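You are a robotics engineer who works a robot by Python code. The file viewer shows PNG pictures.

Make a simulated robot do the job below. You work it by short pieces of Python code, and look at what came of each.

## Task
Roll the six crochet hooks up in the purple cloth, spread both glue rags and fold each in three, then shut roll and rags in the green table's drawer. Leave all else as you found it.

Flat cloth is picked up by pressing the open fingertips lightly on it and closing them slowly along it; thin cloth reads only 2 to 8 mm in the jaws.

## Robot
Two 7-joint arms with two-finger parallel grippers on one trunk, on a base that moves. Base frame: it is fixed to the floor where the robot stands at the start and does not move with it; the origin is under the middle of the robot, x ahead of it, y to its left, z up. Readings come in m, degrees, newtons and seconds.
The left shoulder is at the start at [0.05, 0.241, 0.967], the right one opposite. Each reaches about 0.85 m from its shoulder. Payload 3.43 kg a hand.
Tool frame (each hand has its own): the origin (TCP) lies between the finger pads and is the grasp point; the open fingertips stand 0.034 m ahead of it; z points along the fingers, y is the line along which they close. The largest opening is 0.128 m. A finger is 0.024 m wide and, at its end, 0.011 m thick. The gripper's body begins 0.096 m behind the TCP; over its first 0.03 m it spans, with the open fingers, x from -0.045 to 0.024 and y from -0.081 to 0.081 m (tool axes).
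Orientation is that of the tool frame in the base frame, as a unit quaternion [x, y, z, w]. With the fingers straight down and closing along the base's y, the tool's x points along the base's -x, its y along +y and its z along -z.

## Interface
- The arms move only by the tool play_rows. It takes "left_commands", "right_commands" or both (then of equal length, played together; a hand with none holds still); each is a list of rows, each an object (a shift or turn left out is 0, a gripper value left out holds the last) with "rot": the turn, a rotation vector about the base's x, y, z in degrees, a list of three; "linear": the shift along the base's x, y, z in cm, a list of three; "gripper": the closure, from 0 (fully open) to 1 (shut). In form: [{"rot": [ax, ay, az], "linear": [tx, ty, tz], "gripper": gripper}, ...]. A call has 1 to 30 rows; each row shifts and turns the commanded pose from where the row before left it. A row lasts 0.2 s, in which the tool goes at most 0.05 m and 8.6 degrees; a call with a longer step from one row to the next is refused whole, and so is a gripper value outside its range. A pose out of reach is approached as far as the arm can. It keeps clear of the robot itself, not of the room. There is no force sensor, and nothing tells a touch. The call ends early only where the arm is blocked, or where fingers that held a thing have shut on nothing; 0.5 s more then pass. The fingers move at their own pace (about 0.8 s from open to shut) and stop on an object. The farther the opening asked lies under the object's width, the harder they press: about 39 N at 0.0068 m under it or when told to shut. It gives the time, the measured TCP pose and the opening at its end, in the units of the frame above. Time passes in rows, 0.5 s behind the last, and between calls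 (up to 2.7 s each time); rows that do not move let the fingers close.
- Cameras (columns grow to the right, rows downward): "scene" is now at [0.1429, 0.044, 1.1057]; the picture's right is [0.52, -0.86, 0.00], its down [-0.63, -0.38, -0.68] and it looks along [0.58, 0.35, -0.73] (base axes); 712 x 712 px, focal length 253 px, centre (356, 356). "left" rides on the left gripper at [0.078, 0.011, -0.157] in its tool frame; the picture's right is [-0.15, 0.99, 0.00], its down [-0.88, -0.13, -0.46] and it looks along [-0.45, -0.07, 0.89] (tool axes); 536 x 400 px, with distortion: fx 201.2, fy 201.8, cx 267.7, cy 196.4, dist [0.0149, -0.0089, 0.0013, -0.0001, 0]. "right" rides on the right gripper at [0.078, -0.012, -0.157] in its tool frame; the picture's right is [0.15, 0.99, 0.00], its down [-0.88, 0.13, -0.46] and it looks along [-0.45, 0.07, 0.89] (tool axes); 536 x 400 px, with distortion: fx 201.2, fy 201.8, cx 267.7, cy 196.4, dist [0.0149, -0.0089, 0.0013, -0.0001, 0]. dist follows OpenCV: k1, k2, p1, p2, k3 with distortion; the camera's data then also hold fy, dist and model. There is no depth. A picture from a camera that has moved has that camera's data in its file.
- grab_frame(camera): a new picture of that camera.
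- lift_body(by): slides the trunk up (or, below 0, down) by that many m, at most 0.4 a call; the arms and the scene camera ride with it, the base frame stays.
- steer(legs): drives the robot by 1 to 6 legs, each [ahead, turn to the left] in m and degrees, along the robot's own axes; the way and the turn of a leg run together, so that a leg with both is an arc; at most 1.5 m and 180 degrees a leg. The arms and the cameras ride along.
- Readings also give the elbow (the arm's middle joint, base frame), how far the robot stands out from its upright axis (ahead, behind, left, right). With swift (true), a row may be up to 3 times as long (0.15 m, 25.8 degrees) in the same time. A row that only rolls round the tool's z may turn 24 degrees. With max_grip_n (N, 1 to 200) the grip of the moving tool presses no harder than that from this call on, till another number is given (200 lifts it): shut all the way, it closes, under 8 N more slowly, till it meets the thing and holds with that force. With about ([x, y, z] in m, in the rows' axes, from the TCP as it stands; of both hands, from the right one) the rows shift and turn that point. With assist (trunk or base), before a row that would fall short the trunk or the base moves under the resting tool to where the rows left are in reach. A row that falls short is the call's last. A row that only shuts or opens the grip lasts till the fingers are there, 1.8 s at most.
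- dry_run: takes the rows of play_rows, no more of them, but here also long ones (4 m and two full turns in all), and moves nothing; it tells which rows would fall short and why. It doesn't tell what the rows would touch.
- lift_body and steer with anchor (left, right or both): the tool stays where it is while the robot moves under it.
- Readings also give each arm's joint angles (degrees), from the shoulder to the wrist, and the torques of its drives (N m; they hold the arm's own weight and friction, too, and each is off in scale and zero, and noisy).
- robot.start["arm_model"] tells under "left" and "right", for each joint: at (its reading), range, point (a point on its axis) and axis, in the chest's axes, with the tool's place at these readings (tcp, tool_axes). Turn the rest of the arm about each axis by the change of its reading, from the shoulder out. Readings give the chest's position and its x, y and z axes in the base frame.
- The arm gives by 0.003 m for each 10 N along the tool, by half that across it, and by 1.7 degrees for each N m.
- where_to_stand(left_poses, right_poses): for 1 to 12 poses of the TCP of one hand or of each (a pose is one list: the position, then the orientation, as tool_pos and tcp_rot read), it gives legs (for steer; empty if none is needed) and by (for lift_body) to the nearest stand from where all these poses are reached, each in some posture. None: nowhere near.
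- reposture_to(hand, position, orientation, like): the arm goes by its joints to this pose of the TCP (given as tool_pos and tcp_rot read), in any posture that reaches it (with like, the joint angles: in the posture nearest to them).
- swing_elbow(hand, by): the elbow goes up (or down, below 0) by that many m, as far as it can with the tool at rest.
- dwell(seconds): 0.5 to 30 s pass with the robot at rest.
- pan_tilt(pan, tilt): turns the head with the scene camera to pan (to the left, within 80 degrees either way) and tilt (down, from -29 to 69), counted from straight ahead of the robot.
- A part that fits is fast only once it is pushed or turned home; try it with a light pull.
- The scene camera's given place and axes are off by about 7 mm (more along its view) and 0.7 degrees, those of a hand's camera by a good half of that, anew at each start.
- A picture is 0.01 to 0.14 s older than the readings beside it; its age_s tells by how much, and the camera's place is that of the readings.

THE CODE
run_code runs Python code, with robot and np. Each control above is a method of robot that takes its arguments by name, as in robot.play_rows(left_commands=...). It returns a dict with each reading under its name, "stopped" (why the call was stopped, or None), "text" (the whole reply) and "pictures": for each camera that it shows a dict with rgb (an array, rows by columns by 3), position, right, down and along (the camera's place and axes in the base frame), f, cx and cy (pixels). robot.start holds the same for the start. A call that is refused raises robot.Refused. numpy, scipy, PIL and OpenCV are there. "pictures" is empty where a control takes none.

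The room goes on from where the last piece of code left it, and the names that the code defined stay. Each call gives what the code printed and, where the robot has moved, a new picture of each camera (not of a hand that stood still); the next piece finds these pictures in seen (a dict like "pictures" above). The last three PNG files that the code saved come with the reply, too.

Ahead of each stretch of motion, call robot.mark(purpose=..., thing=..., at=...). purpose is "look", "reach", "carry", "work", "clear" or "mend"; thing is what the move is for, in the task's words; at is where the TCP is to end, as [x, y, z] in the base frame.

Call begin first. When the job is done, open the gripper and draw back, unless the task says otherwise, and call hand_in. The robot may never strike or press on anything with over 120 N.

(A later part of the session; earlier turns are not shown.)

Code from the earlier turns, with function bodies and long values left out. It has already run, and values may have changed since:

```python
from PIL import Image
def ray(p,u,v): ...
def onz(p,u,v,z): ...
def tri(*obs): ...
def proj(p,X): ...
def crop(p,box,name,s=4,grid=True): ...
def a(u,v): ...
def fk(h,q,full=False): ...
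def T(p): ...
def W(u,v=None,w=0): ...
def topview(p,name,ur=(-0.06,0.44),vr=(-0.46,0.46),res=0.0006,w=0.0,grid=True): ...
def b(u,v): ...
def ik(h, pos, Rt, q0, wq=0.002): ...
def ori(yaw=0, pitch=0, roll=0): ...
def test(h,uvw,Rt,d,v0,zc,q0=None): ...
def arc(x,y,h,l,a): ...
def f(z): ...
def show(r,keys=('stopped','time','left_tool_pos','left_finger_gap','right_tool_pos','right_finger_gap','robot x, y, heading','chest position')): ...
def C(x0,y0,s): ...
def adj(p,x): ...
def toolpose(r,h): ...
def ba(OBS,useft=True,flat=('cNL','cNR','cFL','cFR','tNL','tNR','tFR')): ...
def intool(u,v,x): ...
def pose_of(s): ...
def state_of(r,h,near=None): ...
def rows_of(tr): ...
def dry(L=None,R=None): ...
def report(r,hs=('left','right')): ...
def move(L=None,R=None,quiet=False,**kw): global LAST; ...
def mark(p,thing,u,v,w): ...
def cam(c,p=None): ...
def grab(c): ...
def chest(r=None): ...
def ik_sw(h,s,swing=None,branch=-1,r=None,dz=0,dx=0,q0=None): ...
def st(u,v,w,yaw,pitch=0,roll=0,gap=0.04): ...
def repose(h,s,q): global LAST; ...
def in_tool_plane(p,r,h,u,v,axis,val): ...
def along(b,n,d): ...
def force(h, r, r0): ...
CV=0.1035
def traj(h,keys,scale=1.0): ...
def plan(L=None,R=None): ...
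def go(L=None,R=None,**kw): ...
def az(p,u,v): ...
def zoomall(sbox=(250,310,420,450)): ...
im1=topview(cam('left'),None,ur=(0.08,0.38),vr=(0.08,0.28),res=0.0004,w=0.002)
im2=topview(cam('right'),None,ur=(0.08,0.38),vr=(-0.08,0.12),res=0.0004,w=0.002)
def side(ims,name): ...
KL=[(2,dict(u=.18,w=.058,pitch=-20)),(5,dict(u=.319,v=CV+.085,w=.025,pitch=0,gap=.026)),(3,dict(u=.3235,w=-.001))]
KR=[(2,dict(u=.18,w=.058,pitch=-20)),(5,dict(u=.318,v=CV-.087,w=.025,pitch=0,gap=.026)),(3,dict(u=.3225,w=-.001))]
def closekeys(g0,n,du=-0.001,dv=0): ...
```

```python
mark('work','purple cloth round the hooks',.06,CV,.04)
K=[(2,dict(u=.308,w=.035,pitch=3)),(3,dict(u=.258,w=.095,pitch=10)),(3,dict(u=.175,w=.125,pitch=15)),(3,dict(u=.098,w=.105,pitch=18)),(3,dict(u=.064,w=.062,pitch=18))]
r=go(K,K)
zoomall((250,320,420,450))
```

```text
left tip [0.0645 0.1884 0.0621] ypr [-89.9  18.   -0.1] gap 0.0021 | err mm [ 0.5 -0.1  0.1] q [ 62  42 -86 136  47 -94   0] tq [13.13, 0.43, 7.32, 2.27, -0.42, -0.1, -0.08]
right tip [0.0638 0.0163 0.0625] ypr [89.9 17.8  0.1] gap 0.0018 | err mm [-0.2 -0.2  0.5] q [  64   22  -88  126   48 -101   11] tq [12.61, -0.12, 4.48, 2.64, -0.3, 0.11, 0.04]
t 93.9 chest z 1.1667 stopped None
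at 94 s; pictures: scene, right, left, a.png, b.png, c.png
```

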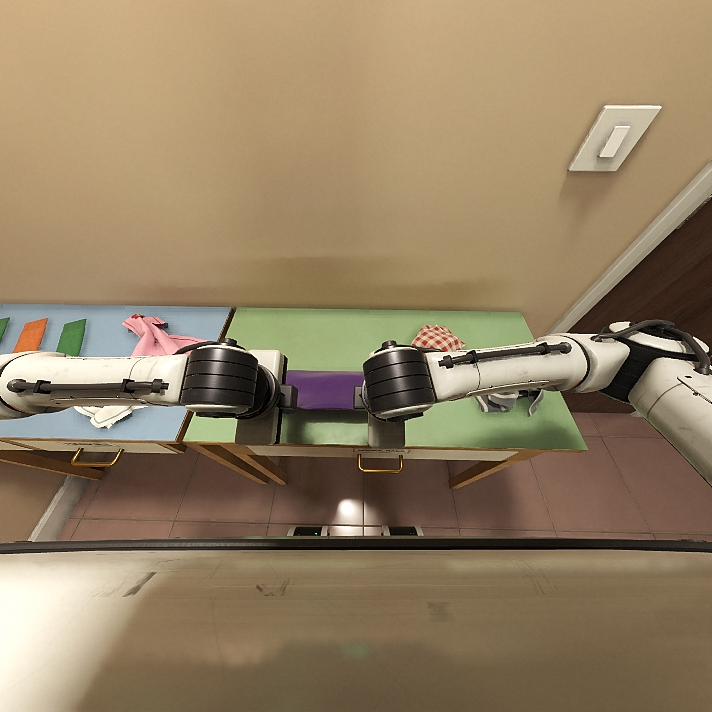

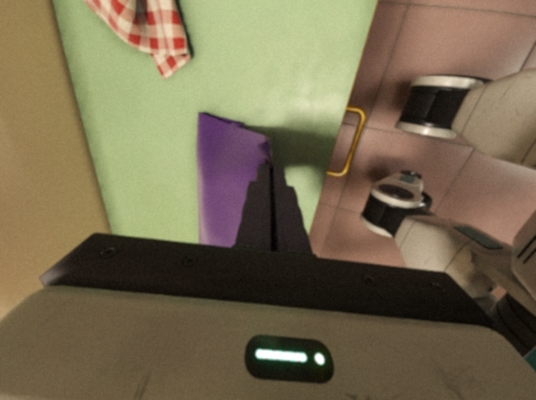

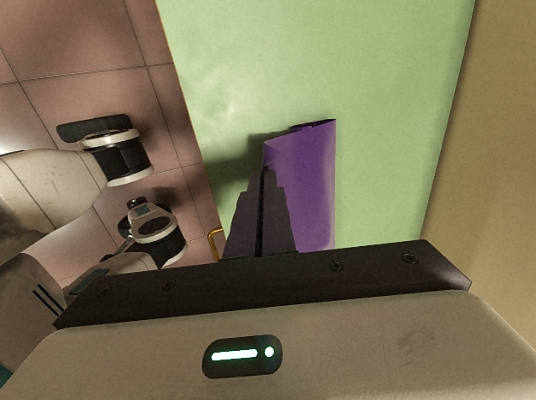

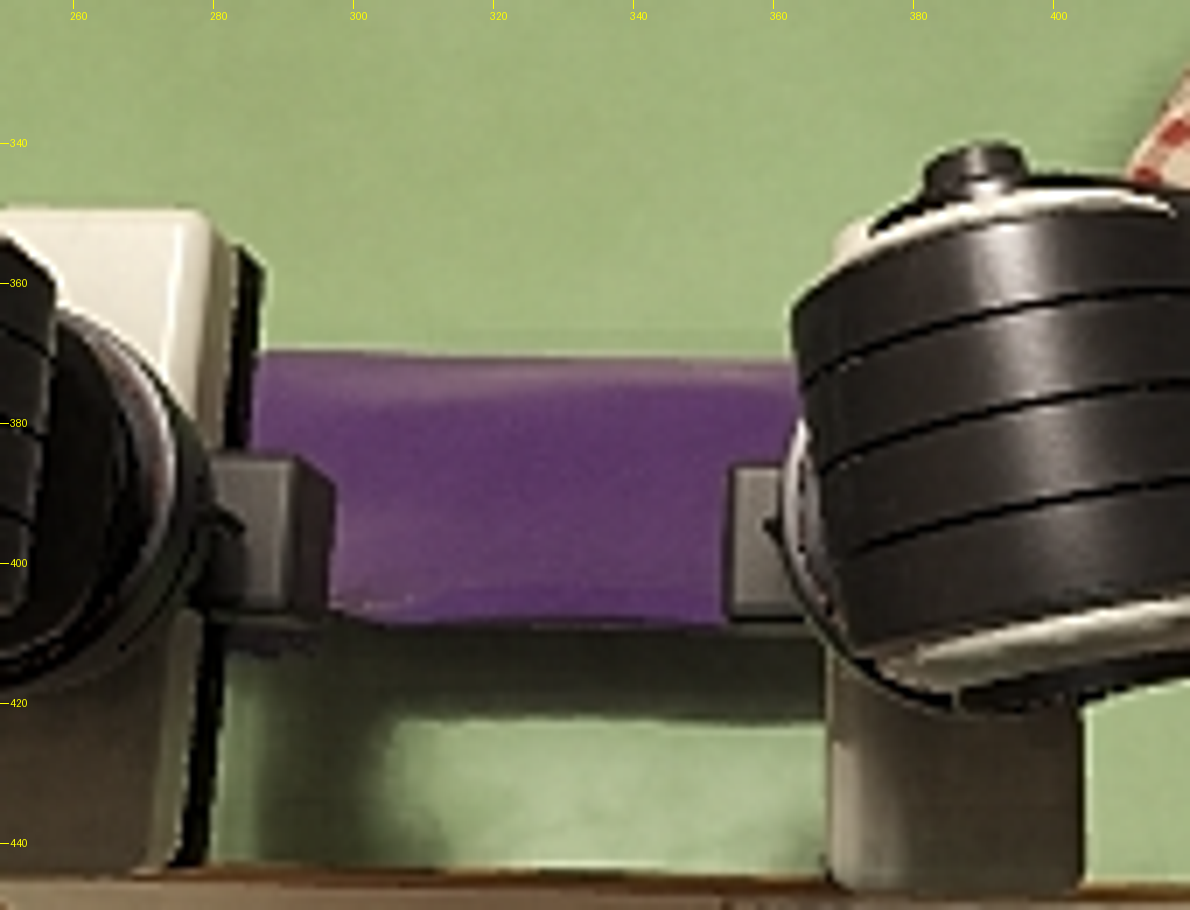

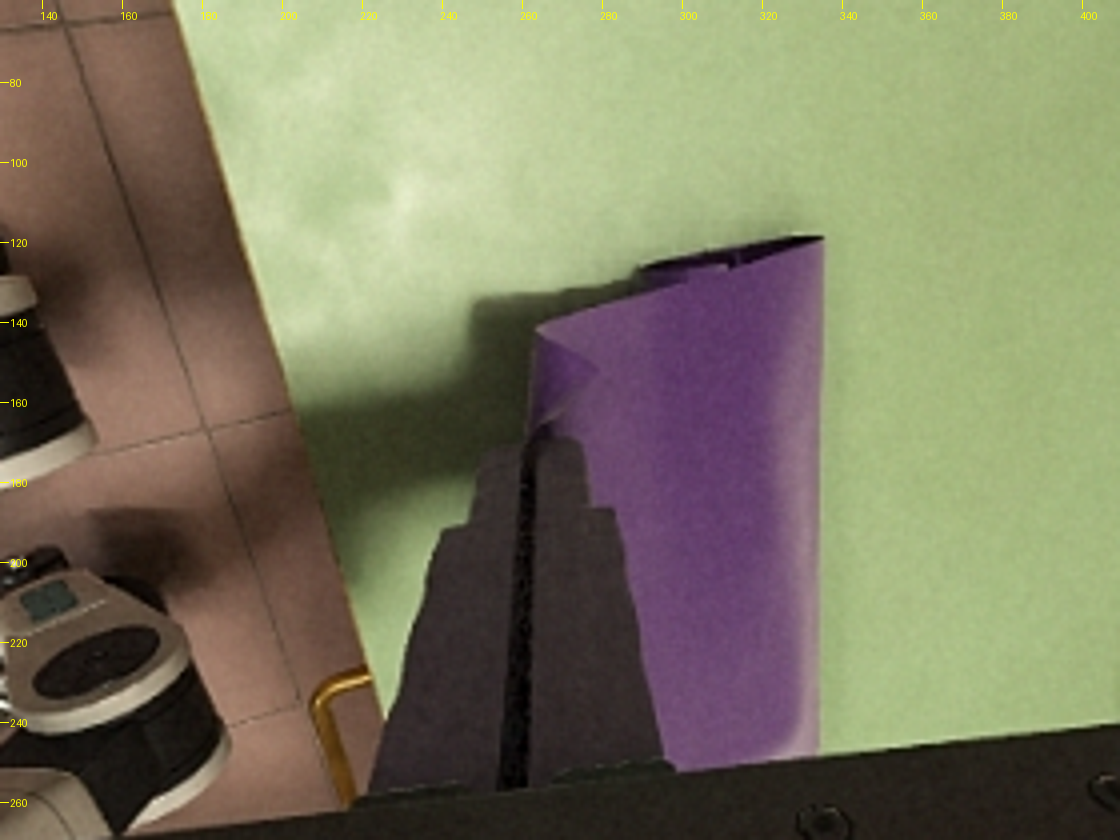

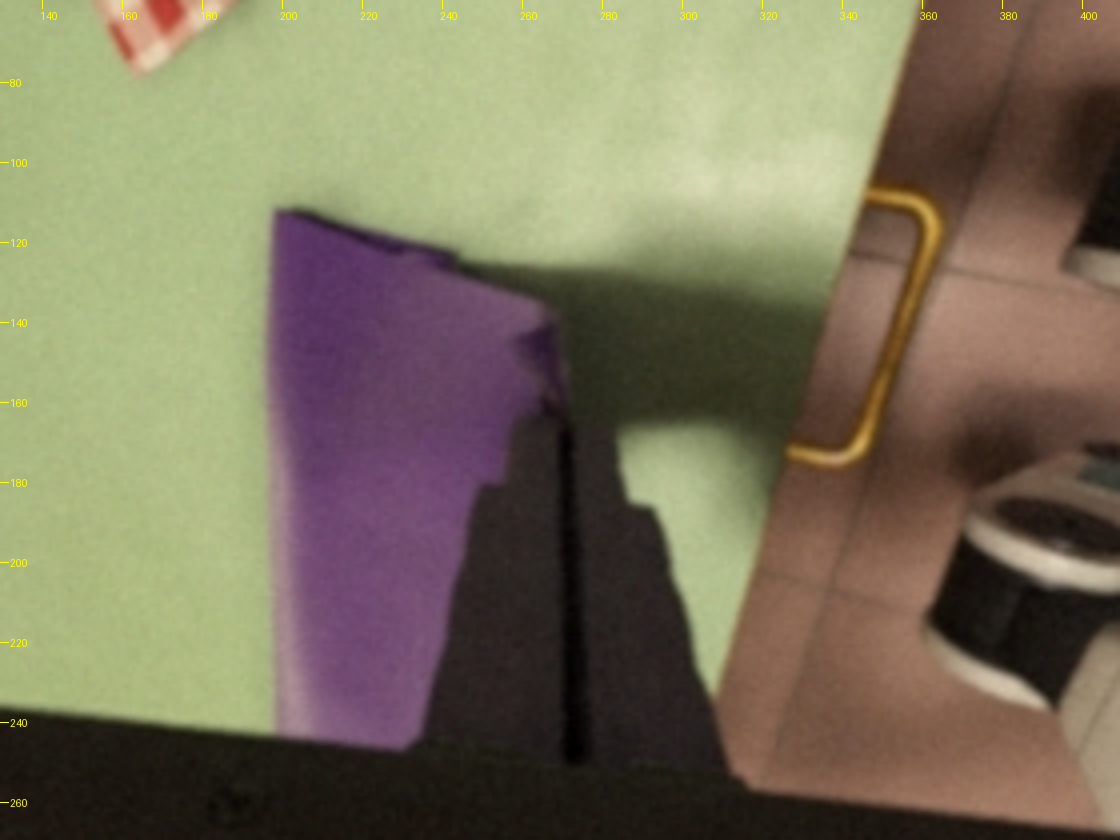

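```python
lc,rc,s_=cam('left'),cam('right'),cam('scene');z4=C(130,60,4);z7=C(250,320,7)
for w_ in(0.003,0.01,0.02):
    print(w_,'L far fold',T(onz(lc,*z4(823,238),.75+w_)).round(3),T(onz(lc,*z4(819,740),.75+w_)).round(3),'R',T(onz(rc,*z4(276,211),.75+w_)).round(3),T(onz(rc,*z4(276,720),.75+w_)).round(3),'scene',T(onz(s_,*z7(520,358),.75+w_)).round(3),'near L',T(onz(lc,*z4(637,268),.75+w_)).round(3))
```

```text
0.003 L far fold [0.19  0.223 0.003] [0.19  0.005 0.003] R [ 0.185 -0.021  0.003] [0.191 0.194 0.003] scene [0.19  0.139 0.003] near L [0.122 0.226 0.003]
0.01 L far fold [0.185 0.224 0.01 ] [0.185 0.013 0.01 ] R [ 0.18  -0.022  0.01 ] [0.186 0.186 0.01 ] scene [0.185 0.138 0.01 ] near L [0.119 0.227 0.01 ]
0.02 L far fold [0.178 0.226 0.02 ] [0.178 0.023 0.02 ] R [ 0.173 -0.024  0.02 ] [0.178 0.176 0.02 ] scene [0.179 0.136 0.02 ] near L [0.115 0.229 0.02 ]
at 94 s; pictures: none, as the robot has not moved
```

```python
K=[(2,dict(u=.051,w=.04,pitch=15)),(3,dict(u=.049,w=.016,pitch=12))]
r=go(K,K)
zoomall((250,320,420,450))
```

```text
left tip [0.0494 0.1885 0.016 ] ypr [-90.2  11.9  -0.1] gap 0.0018 | err mm [0.4 0.  0. ] q [ 58  41 -88 130  47 -90  -3] tq [12.51, 0.32, 6.99, 3.62, -0.37, 0.0, -0.06]
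right tip [0.0487 0.0163 0.0165] ypr [90.  12.  -0.1] gap 0.0018 | err mm [-0.3 -0.2  0.5] q [ 60  22 -91 121  48 -96   8] tq [12.13, -0.22, 4.15, 3.34, -0.36, 0.13, 0.15]
t 95.4 chest z 1.1672 stopped None
at 95 s; pictures: scene, right, left, a.png, b.png, c.png
```

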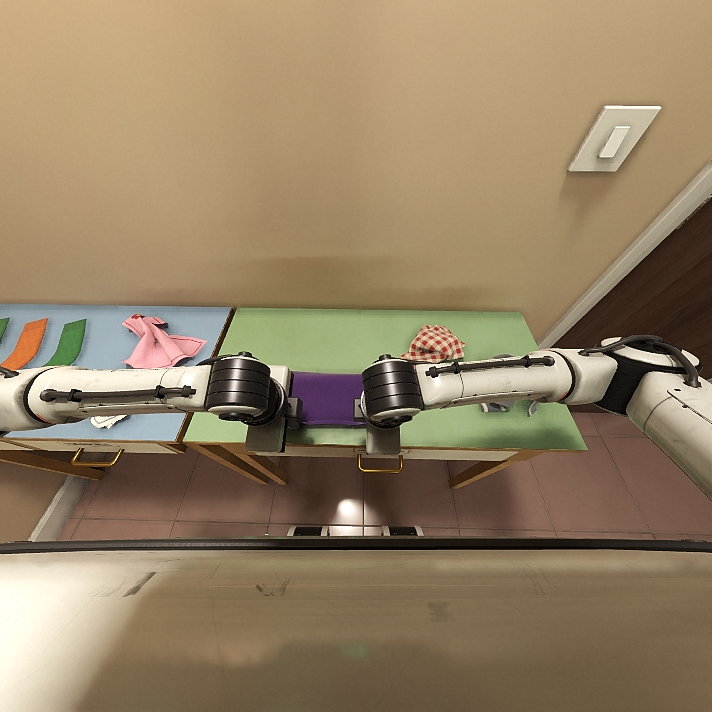

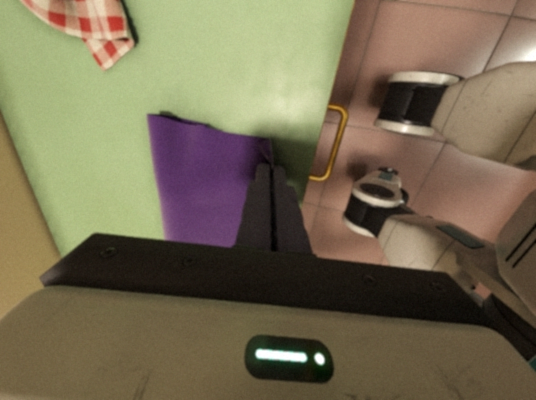

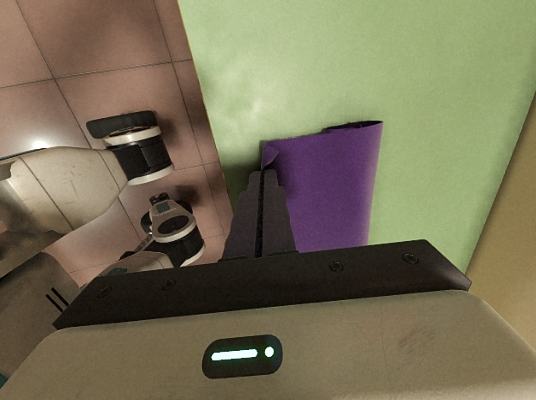

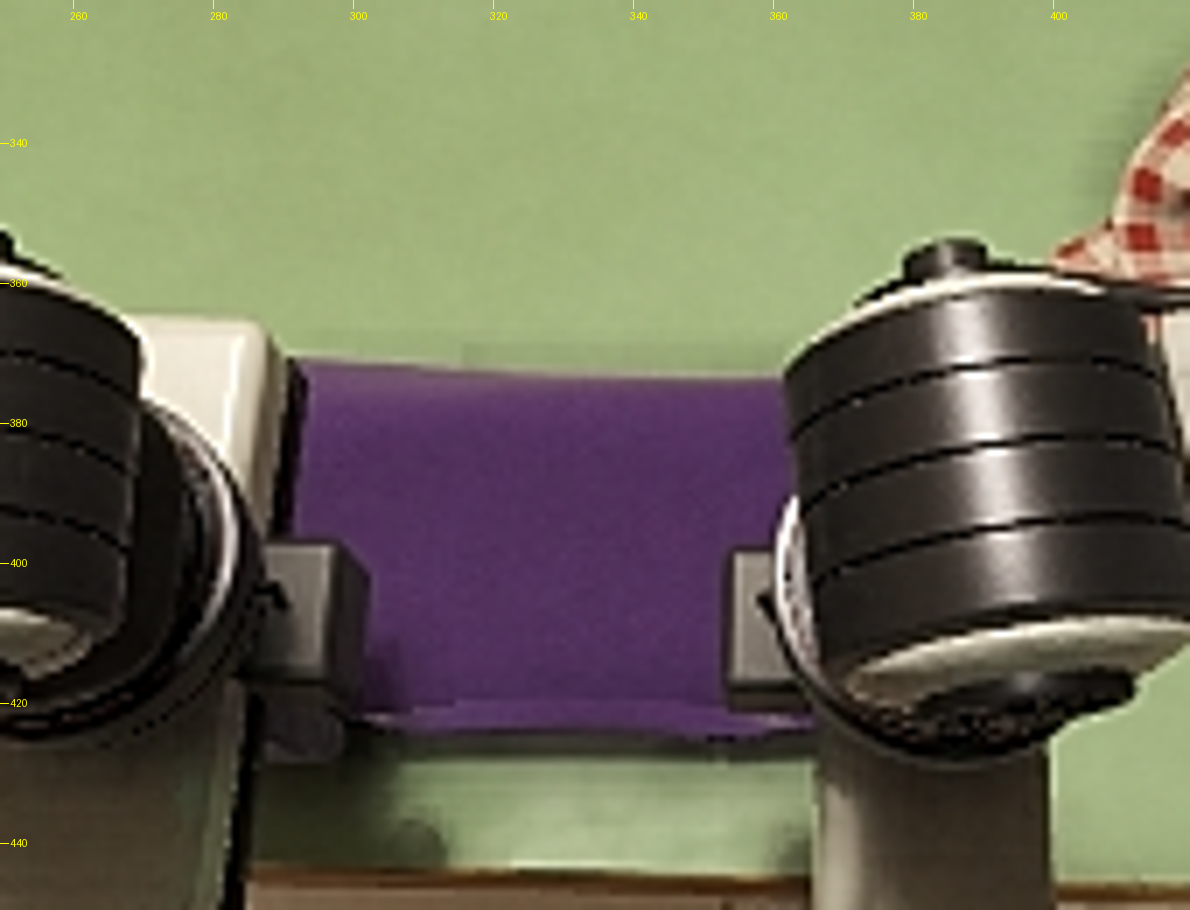

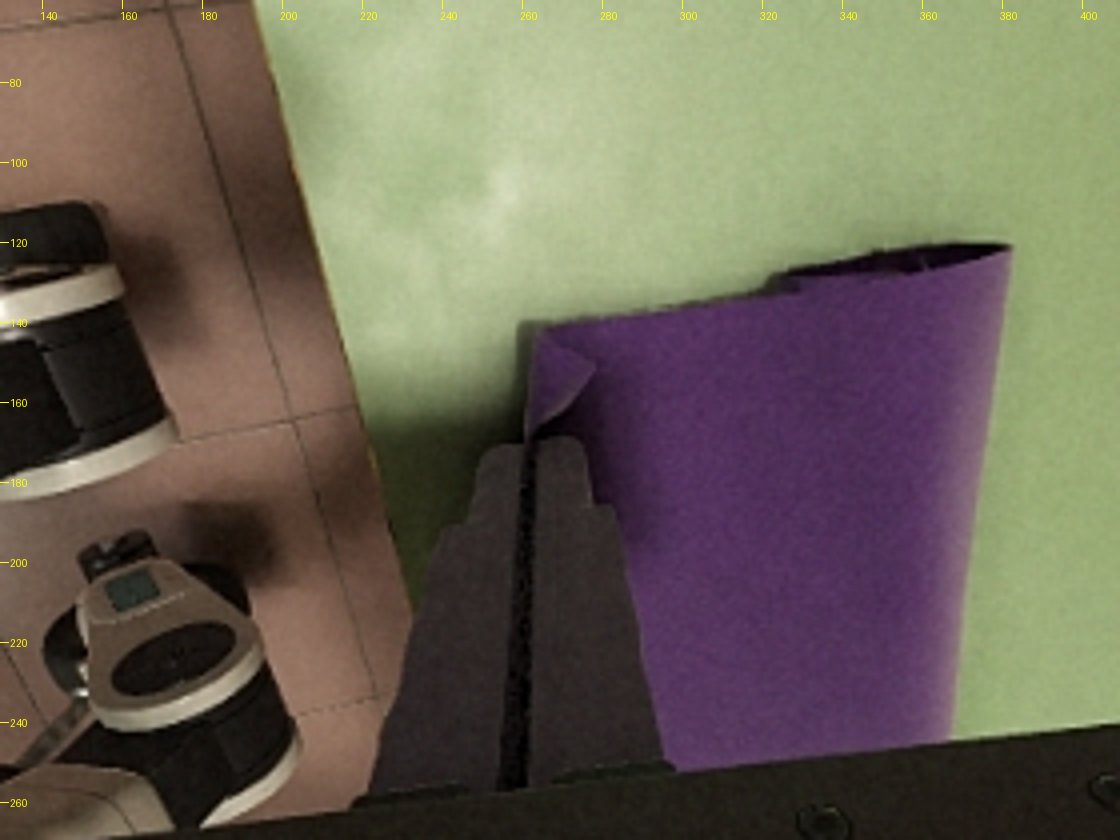

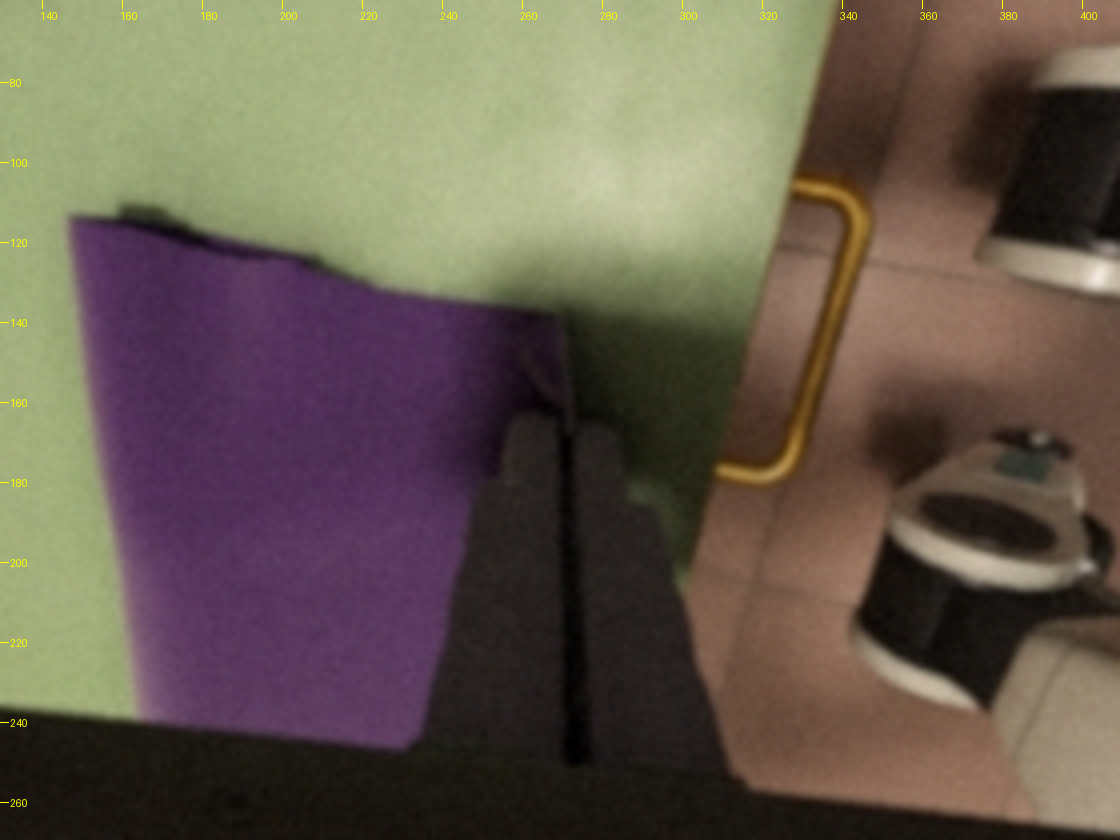

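```python
lc,rc,s_=cam('left'),cam('right'),cam('scene')
for w_ in(0.003,0.01,0.02,0.04):
    print(w_,'L far fold',T(onz(lc,*z4(1012,246),.75+w_)).round(3),T(onz(lc,*z4(951,735),.75+w_)).round(3),'R',T(onz(rc,*z4(68,217),.75+w_)).round(3),T(onz(rc,*z4(137,715),.75+w_)).round(3),'scene',T(onz(s_,*z7(600,377),.75+w_)).round(3),'near L',T(onz(lc,*z4(772,278),.75+w_)).round(3))
```

```text
0.003 L far fold [0.192 0.221 0.003] [0.187 0.049 0.003] R [ 0.192 -0.019  0.003] [0.19  0.151 0.003] scene [0.183 0.11  0.003] near L [0.121 0.225 0.003]
0.01 L far fold [0.186 0.222 0.01 ] [0.182 0.057 0.01 ] R [ 0.186 -0.02   0.01 ] [0.184 0.143 0.01 ] scene [0.178 0.109 0.01 ] near L [0.117 0.227 0.01 ]
0.02 L far fold [0.177 0.225 0.02 ] [0.173 0.067 0.02 ] R [ 0.177 -0.022  0.02 ] [0.175 0.133 0.02 ] scene [0.172 0.108 0.02 ] near L [0.113 0.229 0.02 ]
0.04 L far fold [0.161 0.229 0.04 ] [0.157 0.089 0.04 ] R [ 0.16  -0.026  0.04 ] [0.158 0.112 0.04 ] scene [0.16  0.106 0.04 ] near L [0.103 0.233 0.04 ]
at 95 s; pictures: none, as the robot has not moved
```

```python
r=move(L=[(1,dict(gap=.035))],R=[(1,dict(gap=.035))],quiet=True)
mark('reach','purple roll',.14,CV+.02,.08)
KL=[(2,dict(u=.047,w=.045,pitch=12)),(6,dict(u=.135,v=CV+.03,w=.085,pitch=8,gap=.095))]
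KR=[(2,dict(u=.047,w=.045,v=.01,pitch=12)),(6,dict(u=.14,v=-.15,w=.11,pitch=0))]
r=go(KL,KR)
zoomall((250,320,420,450))
```

```text
left tip [0.1354 0.1326 0.0855] ypr [-90.2   7.8  -0.1] gap 0.0949 | err mm [ 0.4 -0.9  0.5] q [ 70  27 -80 110  66 -95 -12] tq [17.56, -0.43, 8.33, 2.0, -0.37, 0.11, -0.03]
right tip [ 0.1395 -0.1504  0.1106] ypr [90.1  0.1  0.1] gap 0.0348 | err mm [-0.5 -0.4  0.6] q [ 71  48 -73 111  79 -96 -28] tq [14.74, 1.5, 4.79, 1.69, -0.18, 0.03, 0.15]
t 98.2 chest z 1.1666 stopped None
at 98 s; pictures: scene, right, left, a.png, b.png, c.png
```

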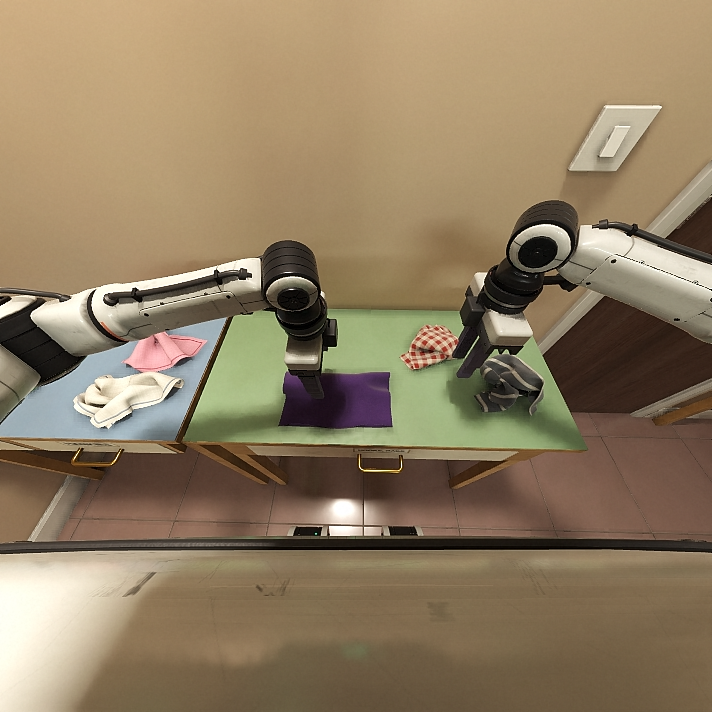

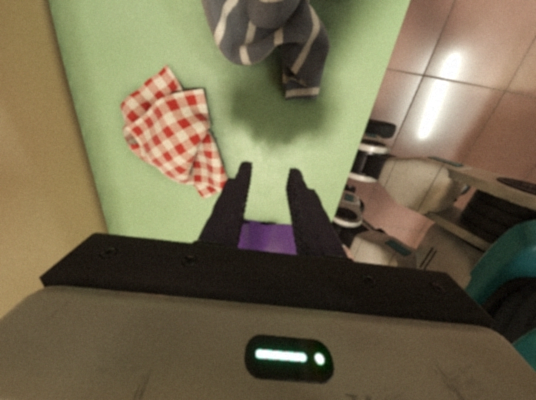

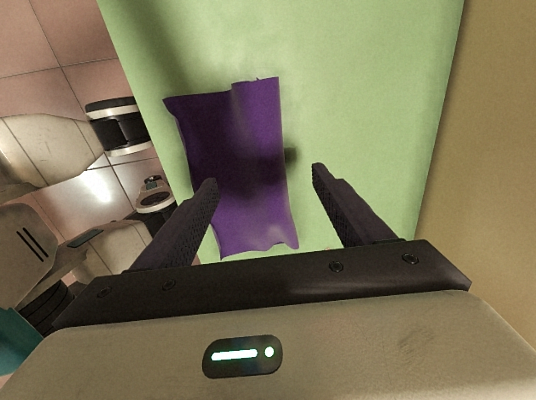

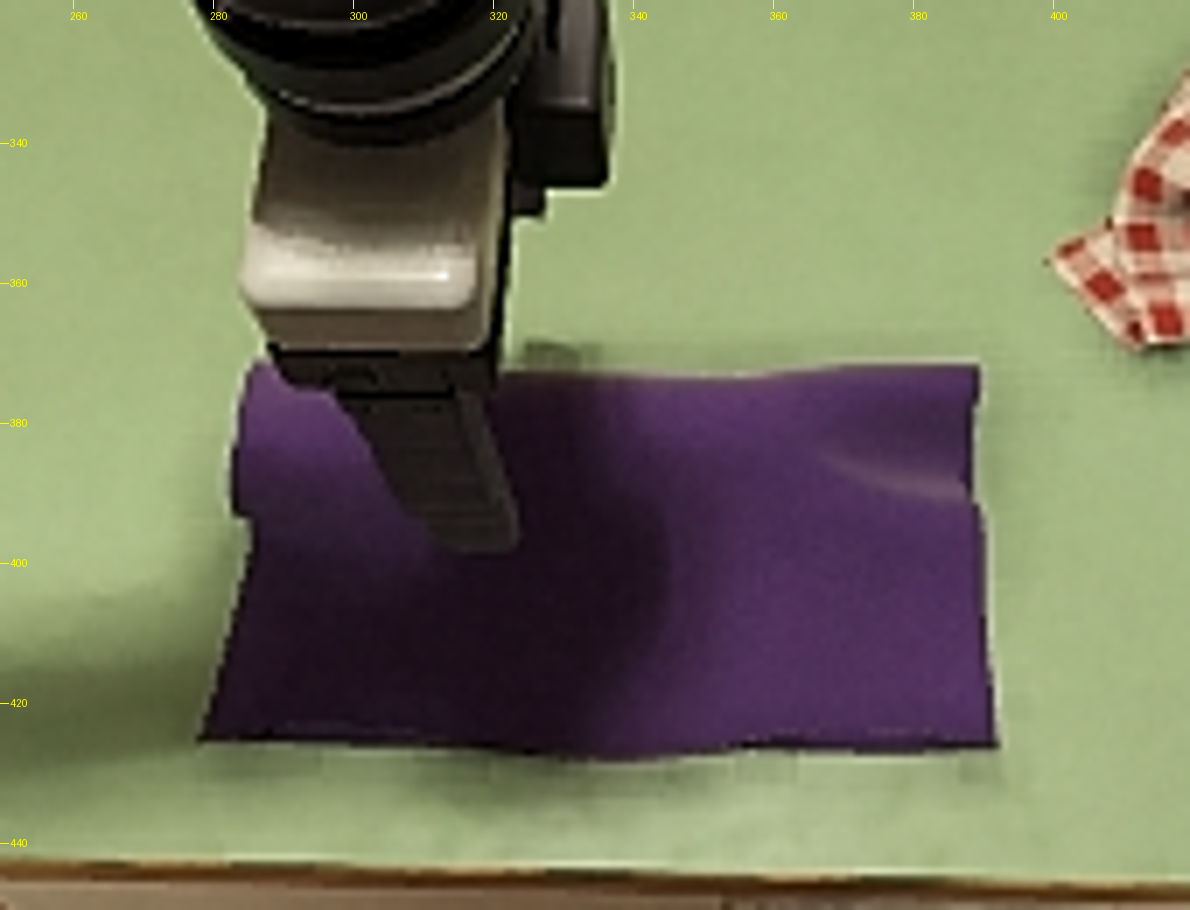

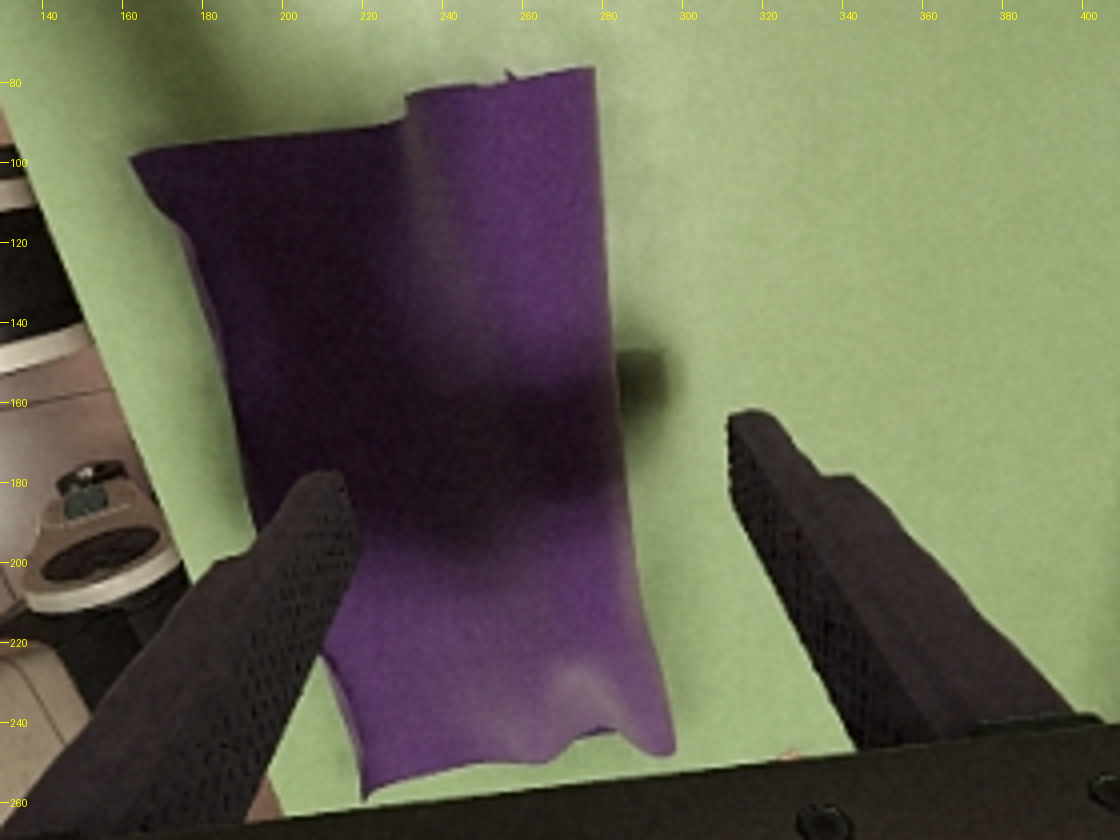

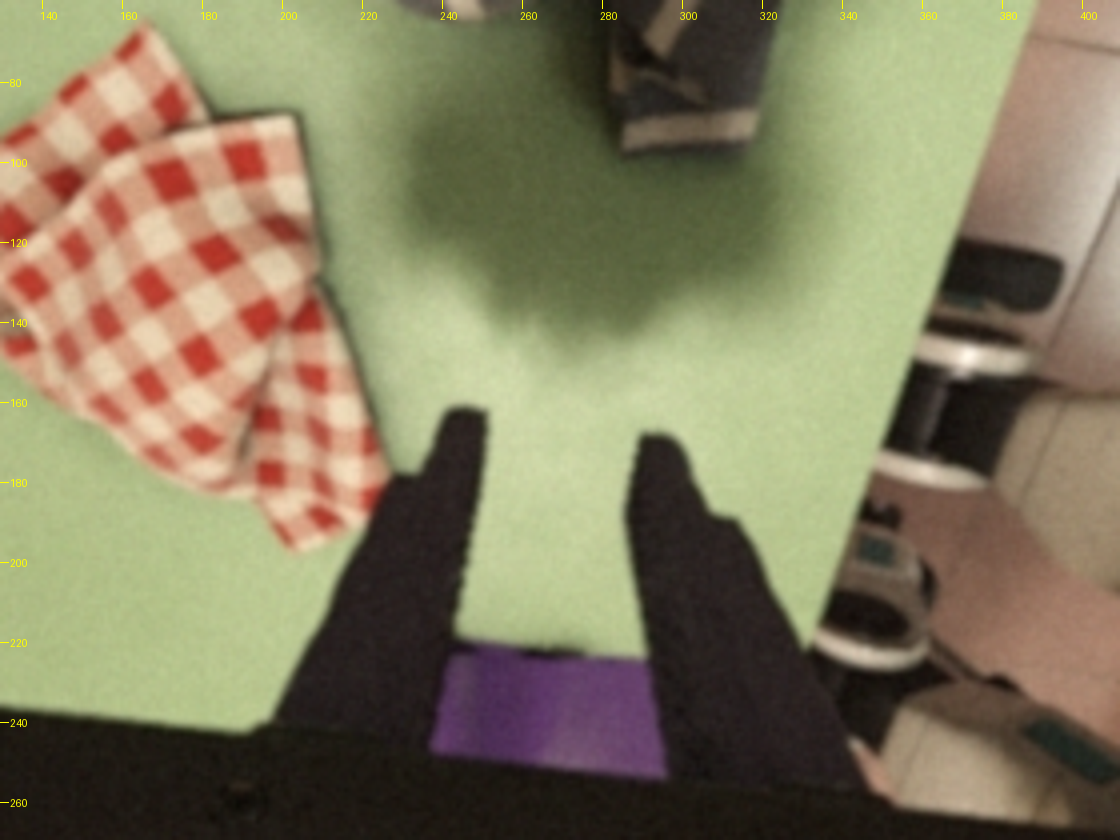

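```python
def bright(p,g=0.55):
    q=dict(p);q['rgb']=(255*(p['rgb']/255.)**g).astype(np.uint8);return q
im1=topview(bright(cam('left')),None,ur=(0.0,0.22),vr=(-0.05,0.26),res=0.0004,w=0.004)
im2=topview(bright(cam('scene')),None,ur=(0.0,0.22),vr=(-0.05,0.26),res=0.0004,w=0.004)
side([im1,im2],'a.png')
crop(bright(seen['left']),(150,60,320,270),'b.png',s=5)
```

```text
at 98 s; pictures: a.png, b.png
```

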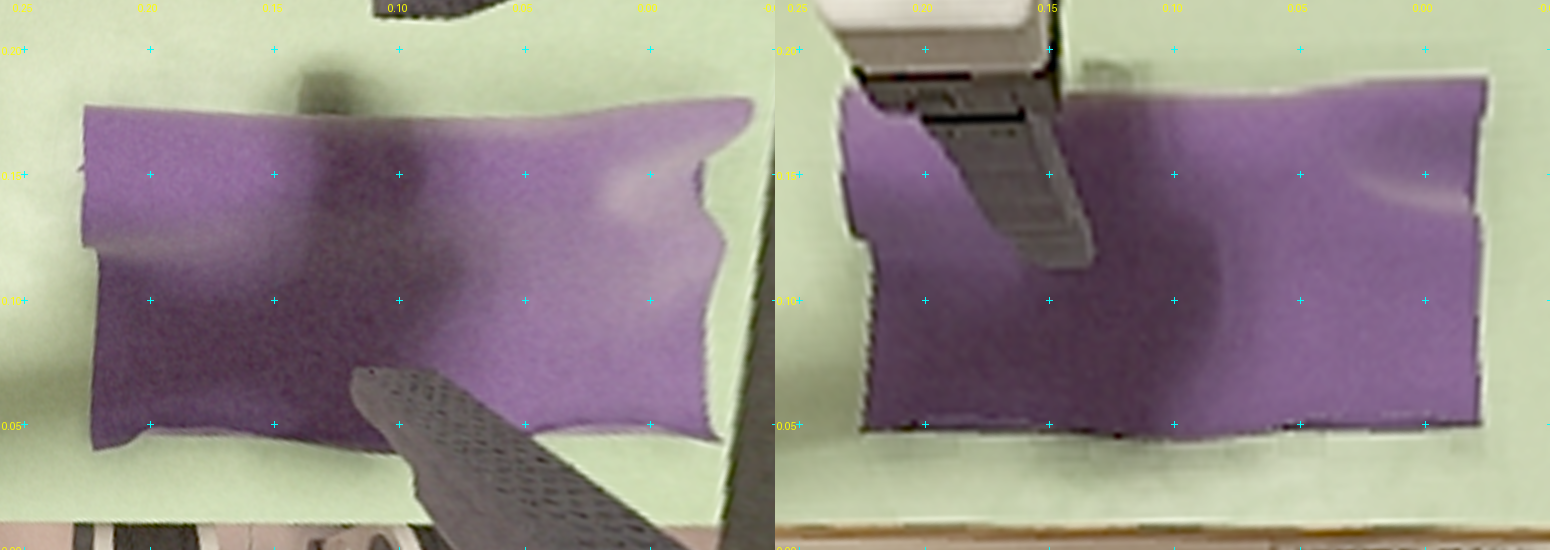

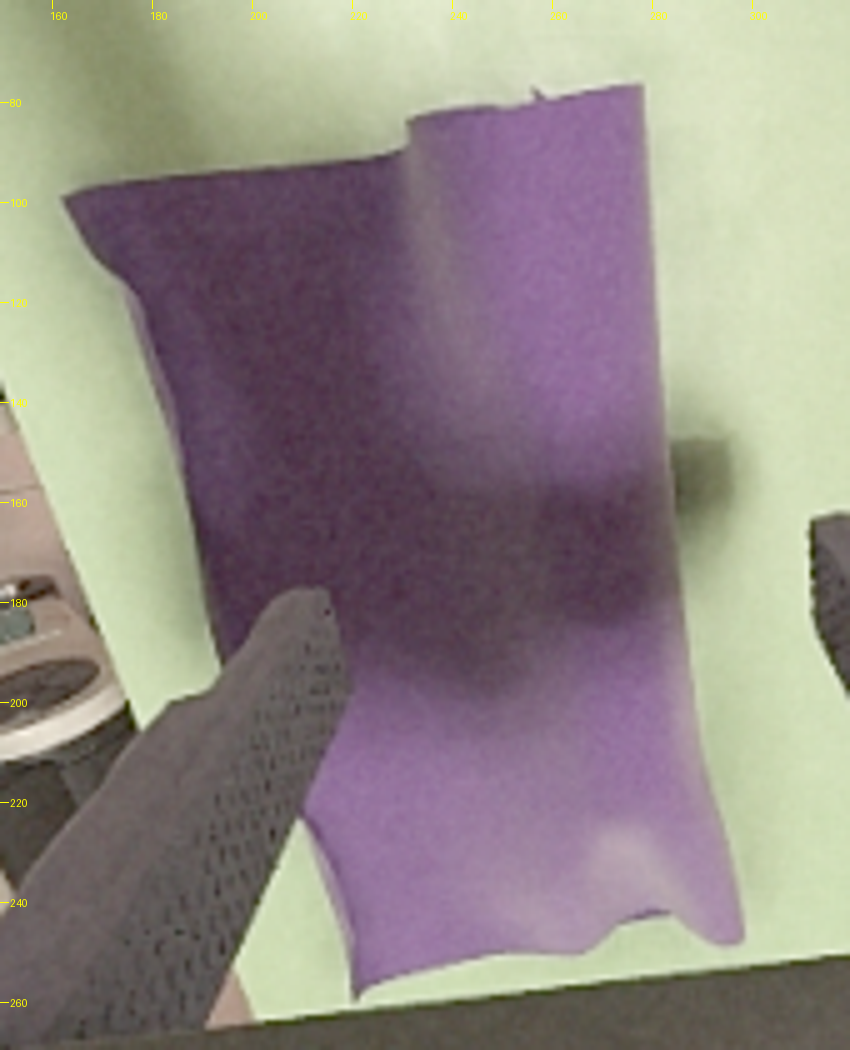

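```python
mark('reach','purple roll',.146,CV,.003)
r=go(L=[(3,dict(u=.145,v=CV,w=.04,pitch=2,gap=.082)),(3,dict(u=.146,w=.0055,pitch=0,gap=.078))],quiet=True)
r=move(L=[(1,dict(gap=.058)),(1,dict(w=.003)),(1,dict(gap=0))],max_grip_n=8)
crop(bright(grab('left')),(130,40,410,270),'b.png',s=4)
crop(bright(grab('scene')),(250,320,420,450),'a.png',s=7)
```

```text
left tip [0.1464 0.1033 0.0038] ypr [-90.2   0.    0.2] gap 0.0398 | err mm [ 0.4 -0.2  0.8] q [ 64  18 -83  90  66 -89 -21] tq [18.83, -1.7, 8.56, 2.57, -0.14, -0.11, -0.06]
t 103.0 chest z 1.1666 stopped None
at 104 s; pictures: scene, left, b.png, a.png
```

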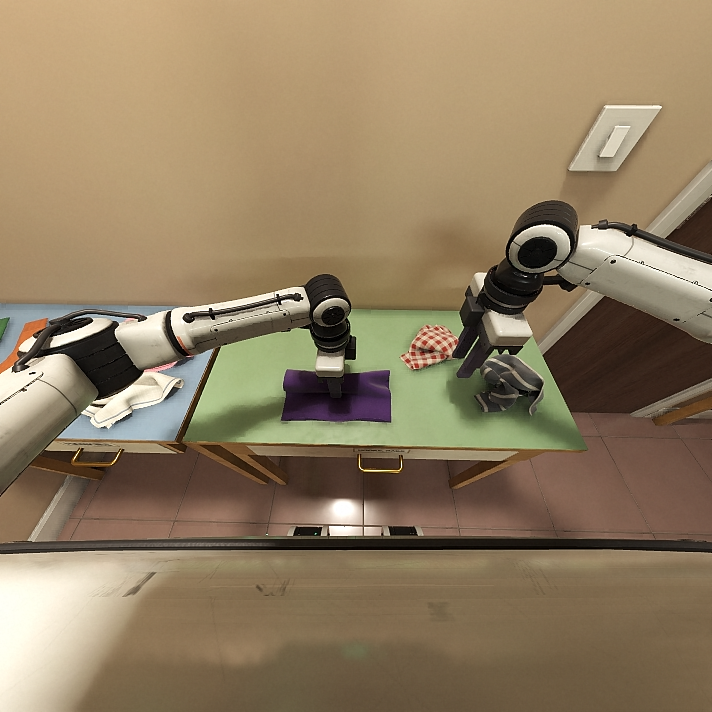

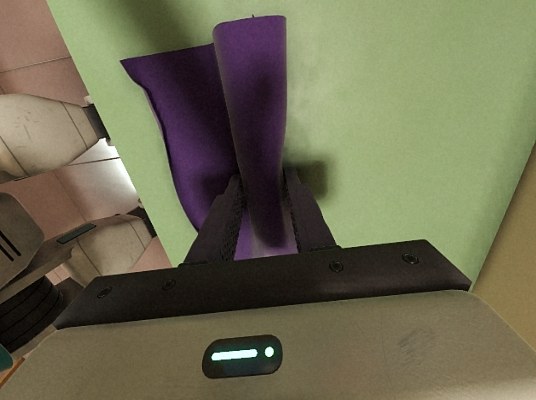

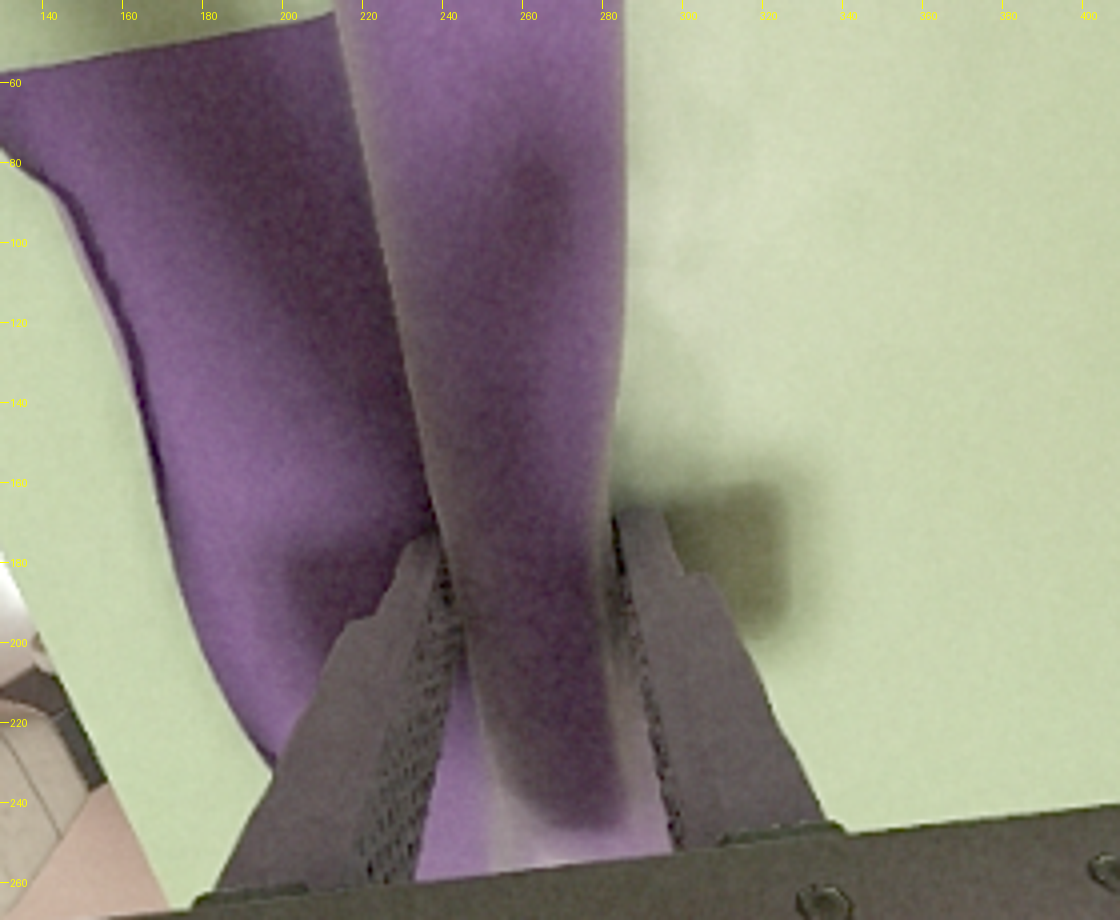

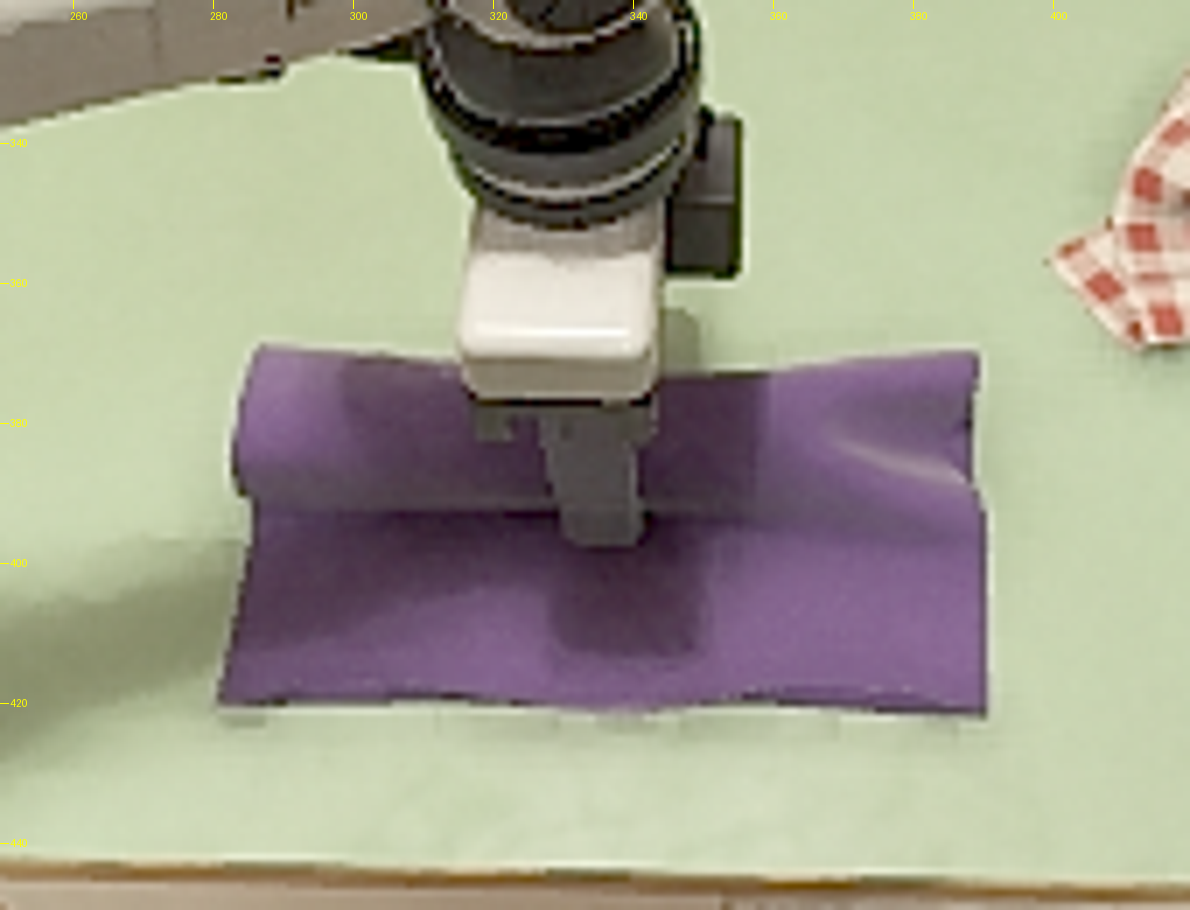

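```python
mark('work','purple roll: wind the tail under',.165,.365,.012)
K1=[(3,dict(w=.035,u=.143)),(4,dict(u=.148,v=.125,w=.085,yaw=-112)),(10,dict(u=.165,v=.225,w=.09,yaw=-180))]
K2=[(3,dict(v=.285,w=.052,roll=8)),(4,dict(v=.35,w=.026,roll=22)),(3,dict(v=.37,w=.0185,roll=30))]
_=dry(L=K1+K2)
r=go(L=K1)
crop(bright(grab('left')),(60,0,480,270),'b.png',s=3)
crop(bright(grab('scene')),(170,290,420,460),'a.png',s=5)
```

```text
30 rows: every row is in reach
STOPPED time: 105.3
left_tool_pos: [0.5636, 0.4313, 0.8498]
left_tcp_rot: [0.598, 0.802, 0.0, 0.0]
left_finger_gap: 0.0203
left_joint angles: [69.4, 20.3, -79.2, 95.7, 71.2, -95.1, -26.7]
left_joint torques: [18.35, -1.92, 8.2, 1.64, -0.21, 0.06, -0.11]
left_elbow: [0.345, 0.637, 1.066]
right_tool_pos: [0.667, 0.1914, 0.8947]
right_tcp_rot: [0.842, -0.539, 0.002, -0.001]
right_finger_gap: 0.0348
right_joint angles: [70.8, 48.4, -73.1, 111.4, 78.8, -96.6, -28.4]
right_joint torques: [14.35, 1.87, 5.0, 1.48, -0.13, 0.11, 0.11]
right_elbow: [0.627, -0.105, 1.1]
left joints allow a turn about the tool's z of: [140.0, -210.0]
trunk travel left (down, up): [-0.338, 0.063]
robot x, y, heading: [0.1937, 0.1958, 25.9]
stands out: [0.5, 0.28, 0.39, 0.53]
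chest position: [0.1925, 0.1952, 1.1666]
chest axes: [[0.8995, 0.437, 0.0001], [-0.437, 0.8995, 0.0], [-0.0001, 0.0, 1.0]]
head pan, tilt: [0.1, 55.1]
stopped in row 6 (left hand): the held thing left the tool; the commanded pose is now the measured one
left tip [0.1456 0.1106 0.0658] ypr [-98.1  -0.   -0. ] gap 0.0203 | err mm [0. 0. 0.] q [ 69  20 -79  96  71 -95 -27] tq [18.35, -1.92, 8.2, 1.64, -0.21, 0.06, -0.11]
t 105.3 chest z 1.1666 stopped stopped in row 6 (left hand): the held thing left the tool; the commanded pose is now the measured one
at 106 s; pictures: scene, left, b.png, a.png
```

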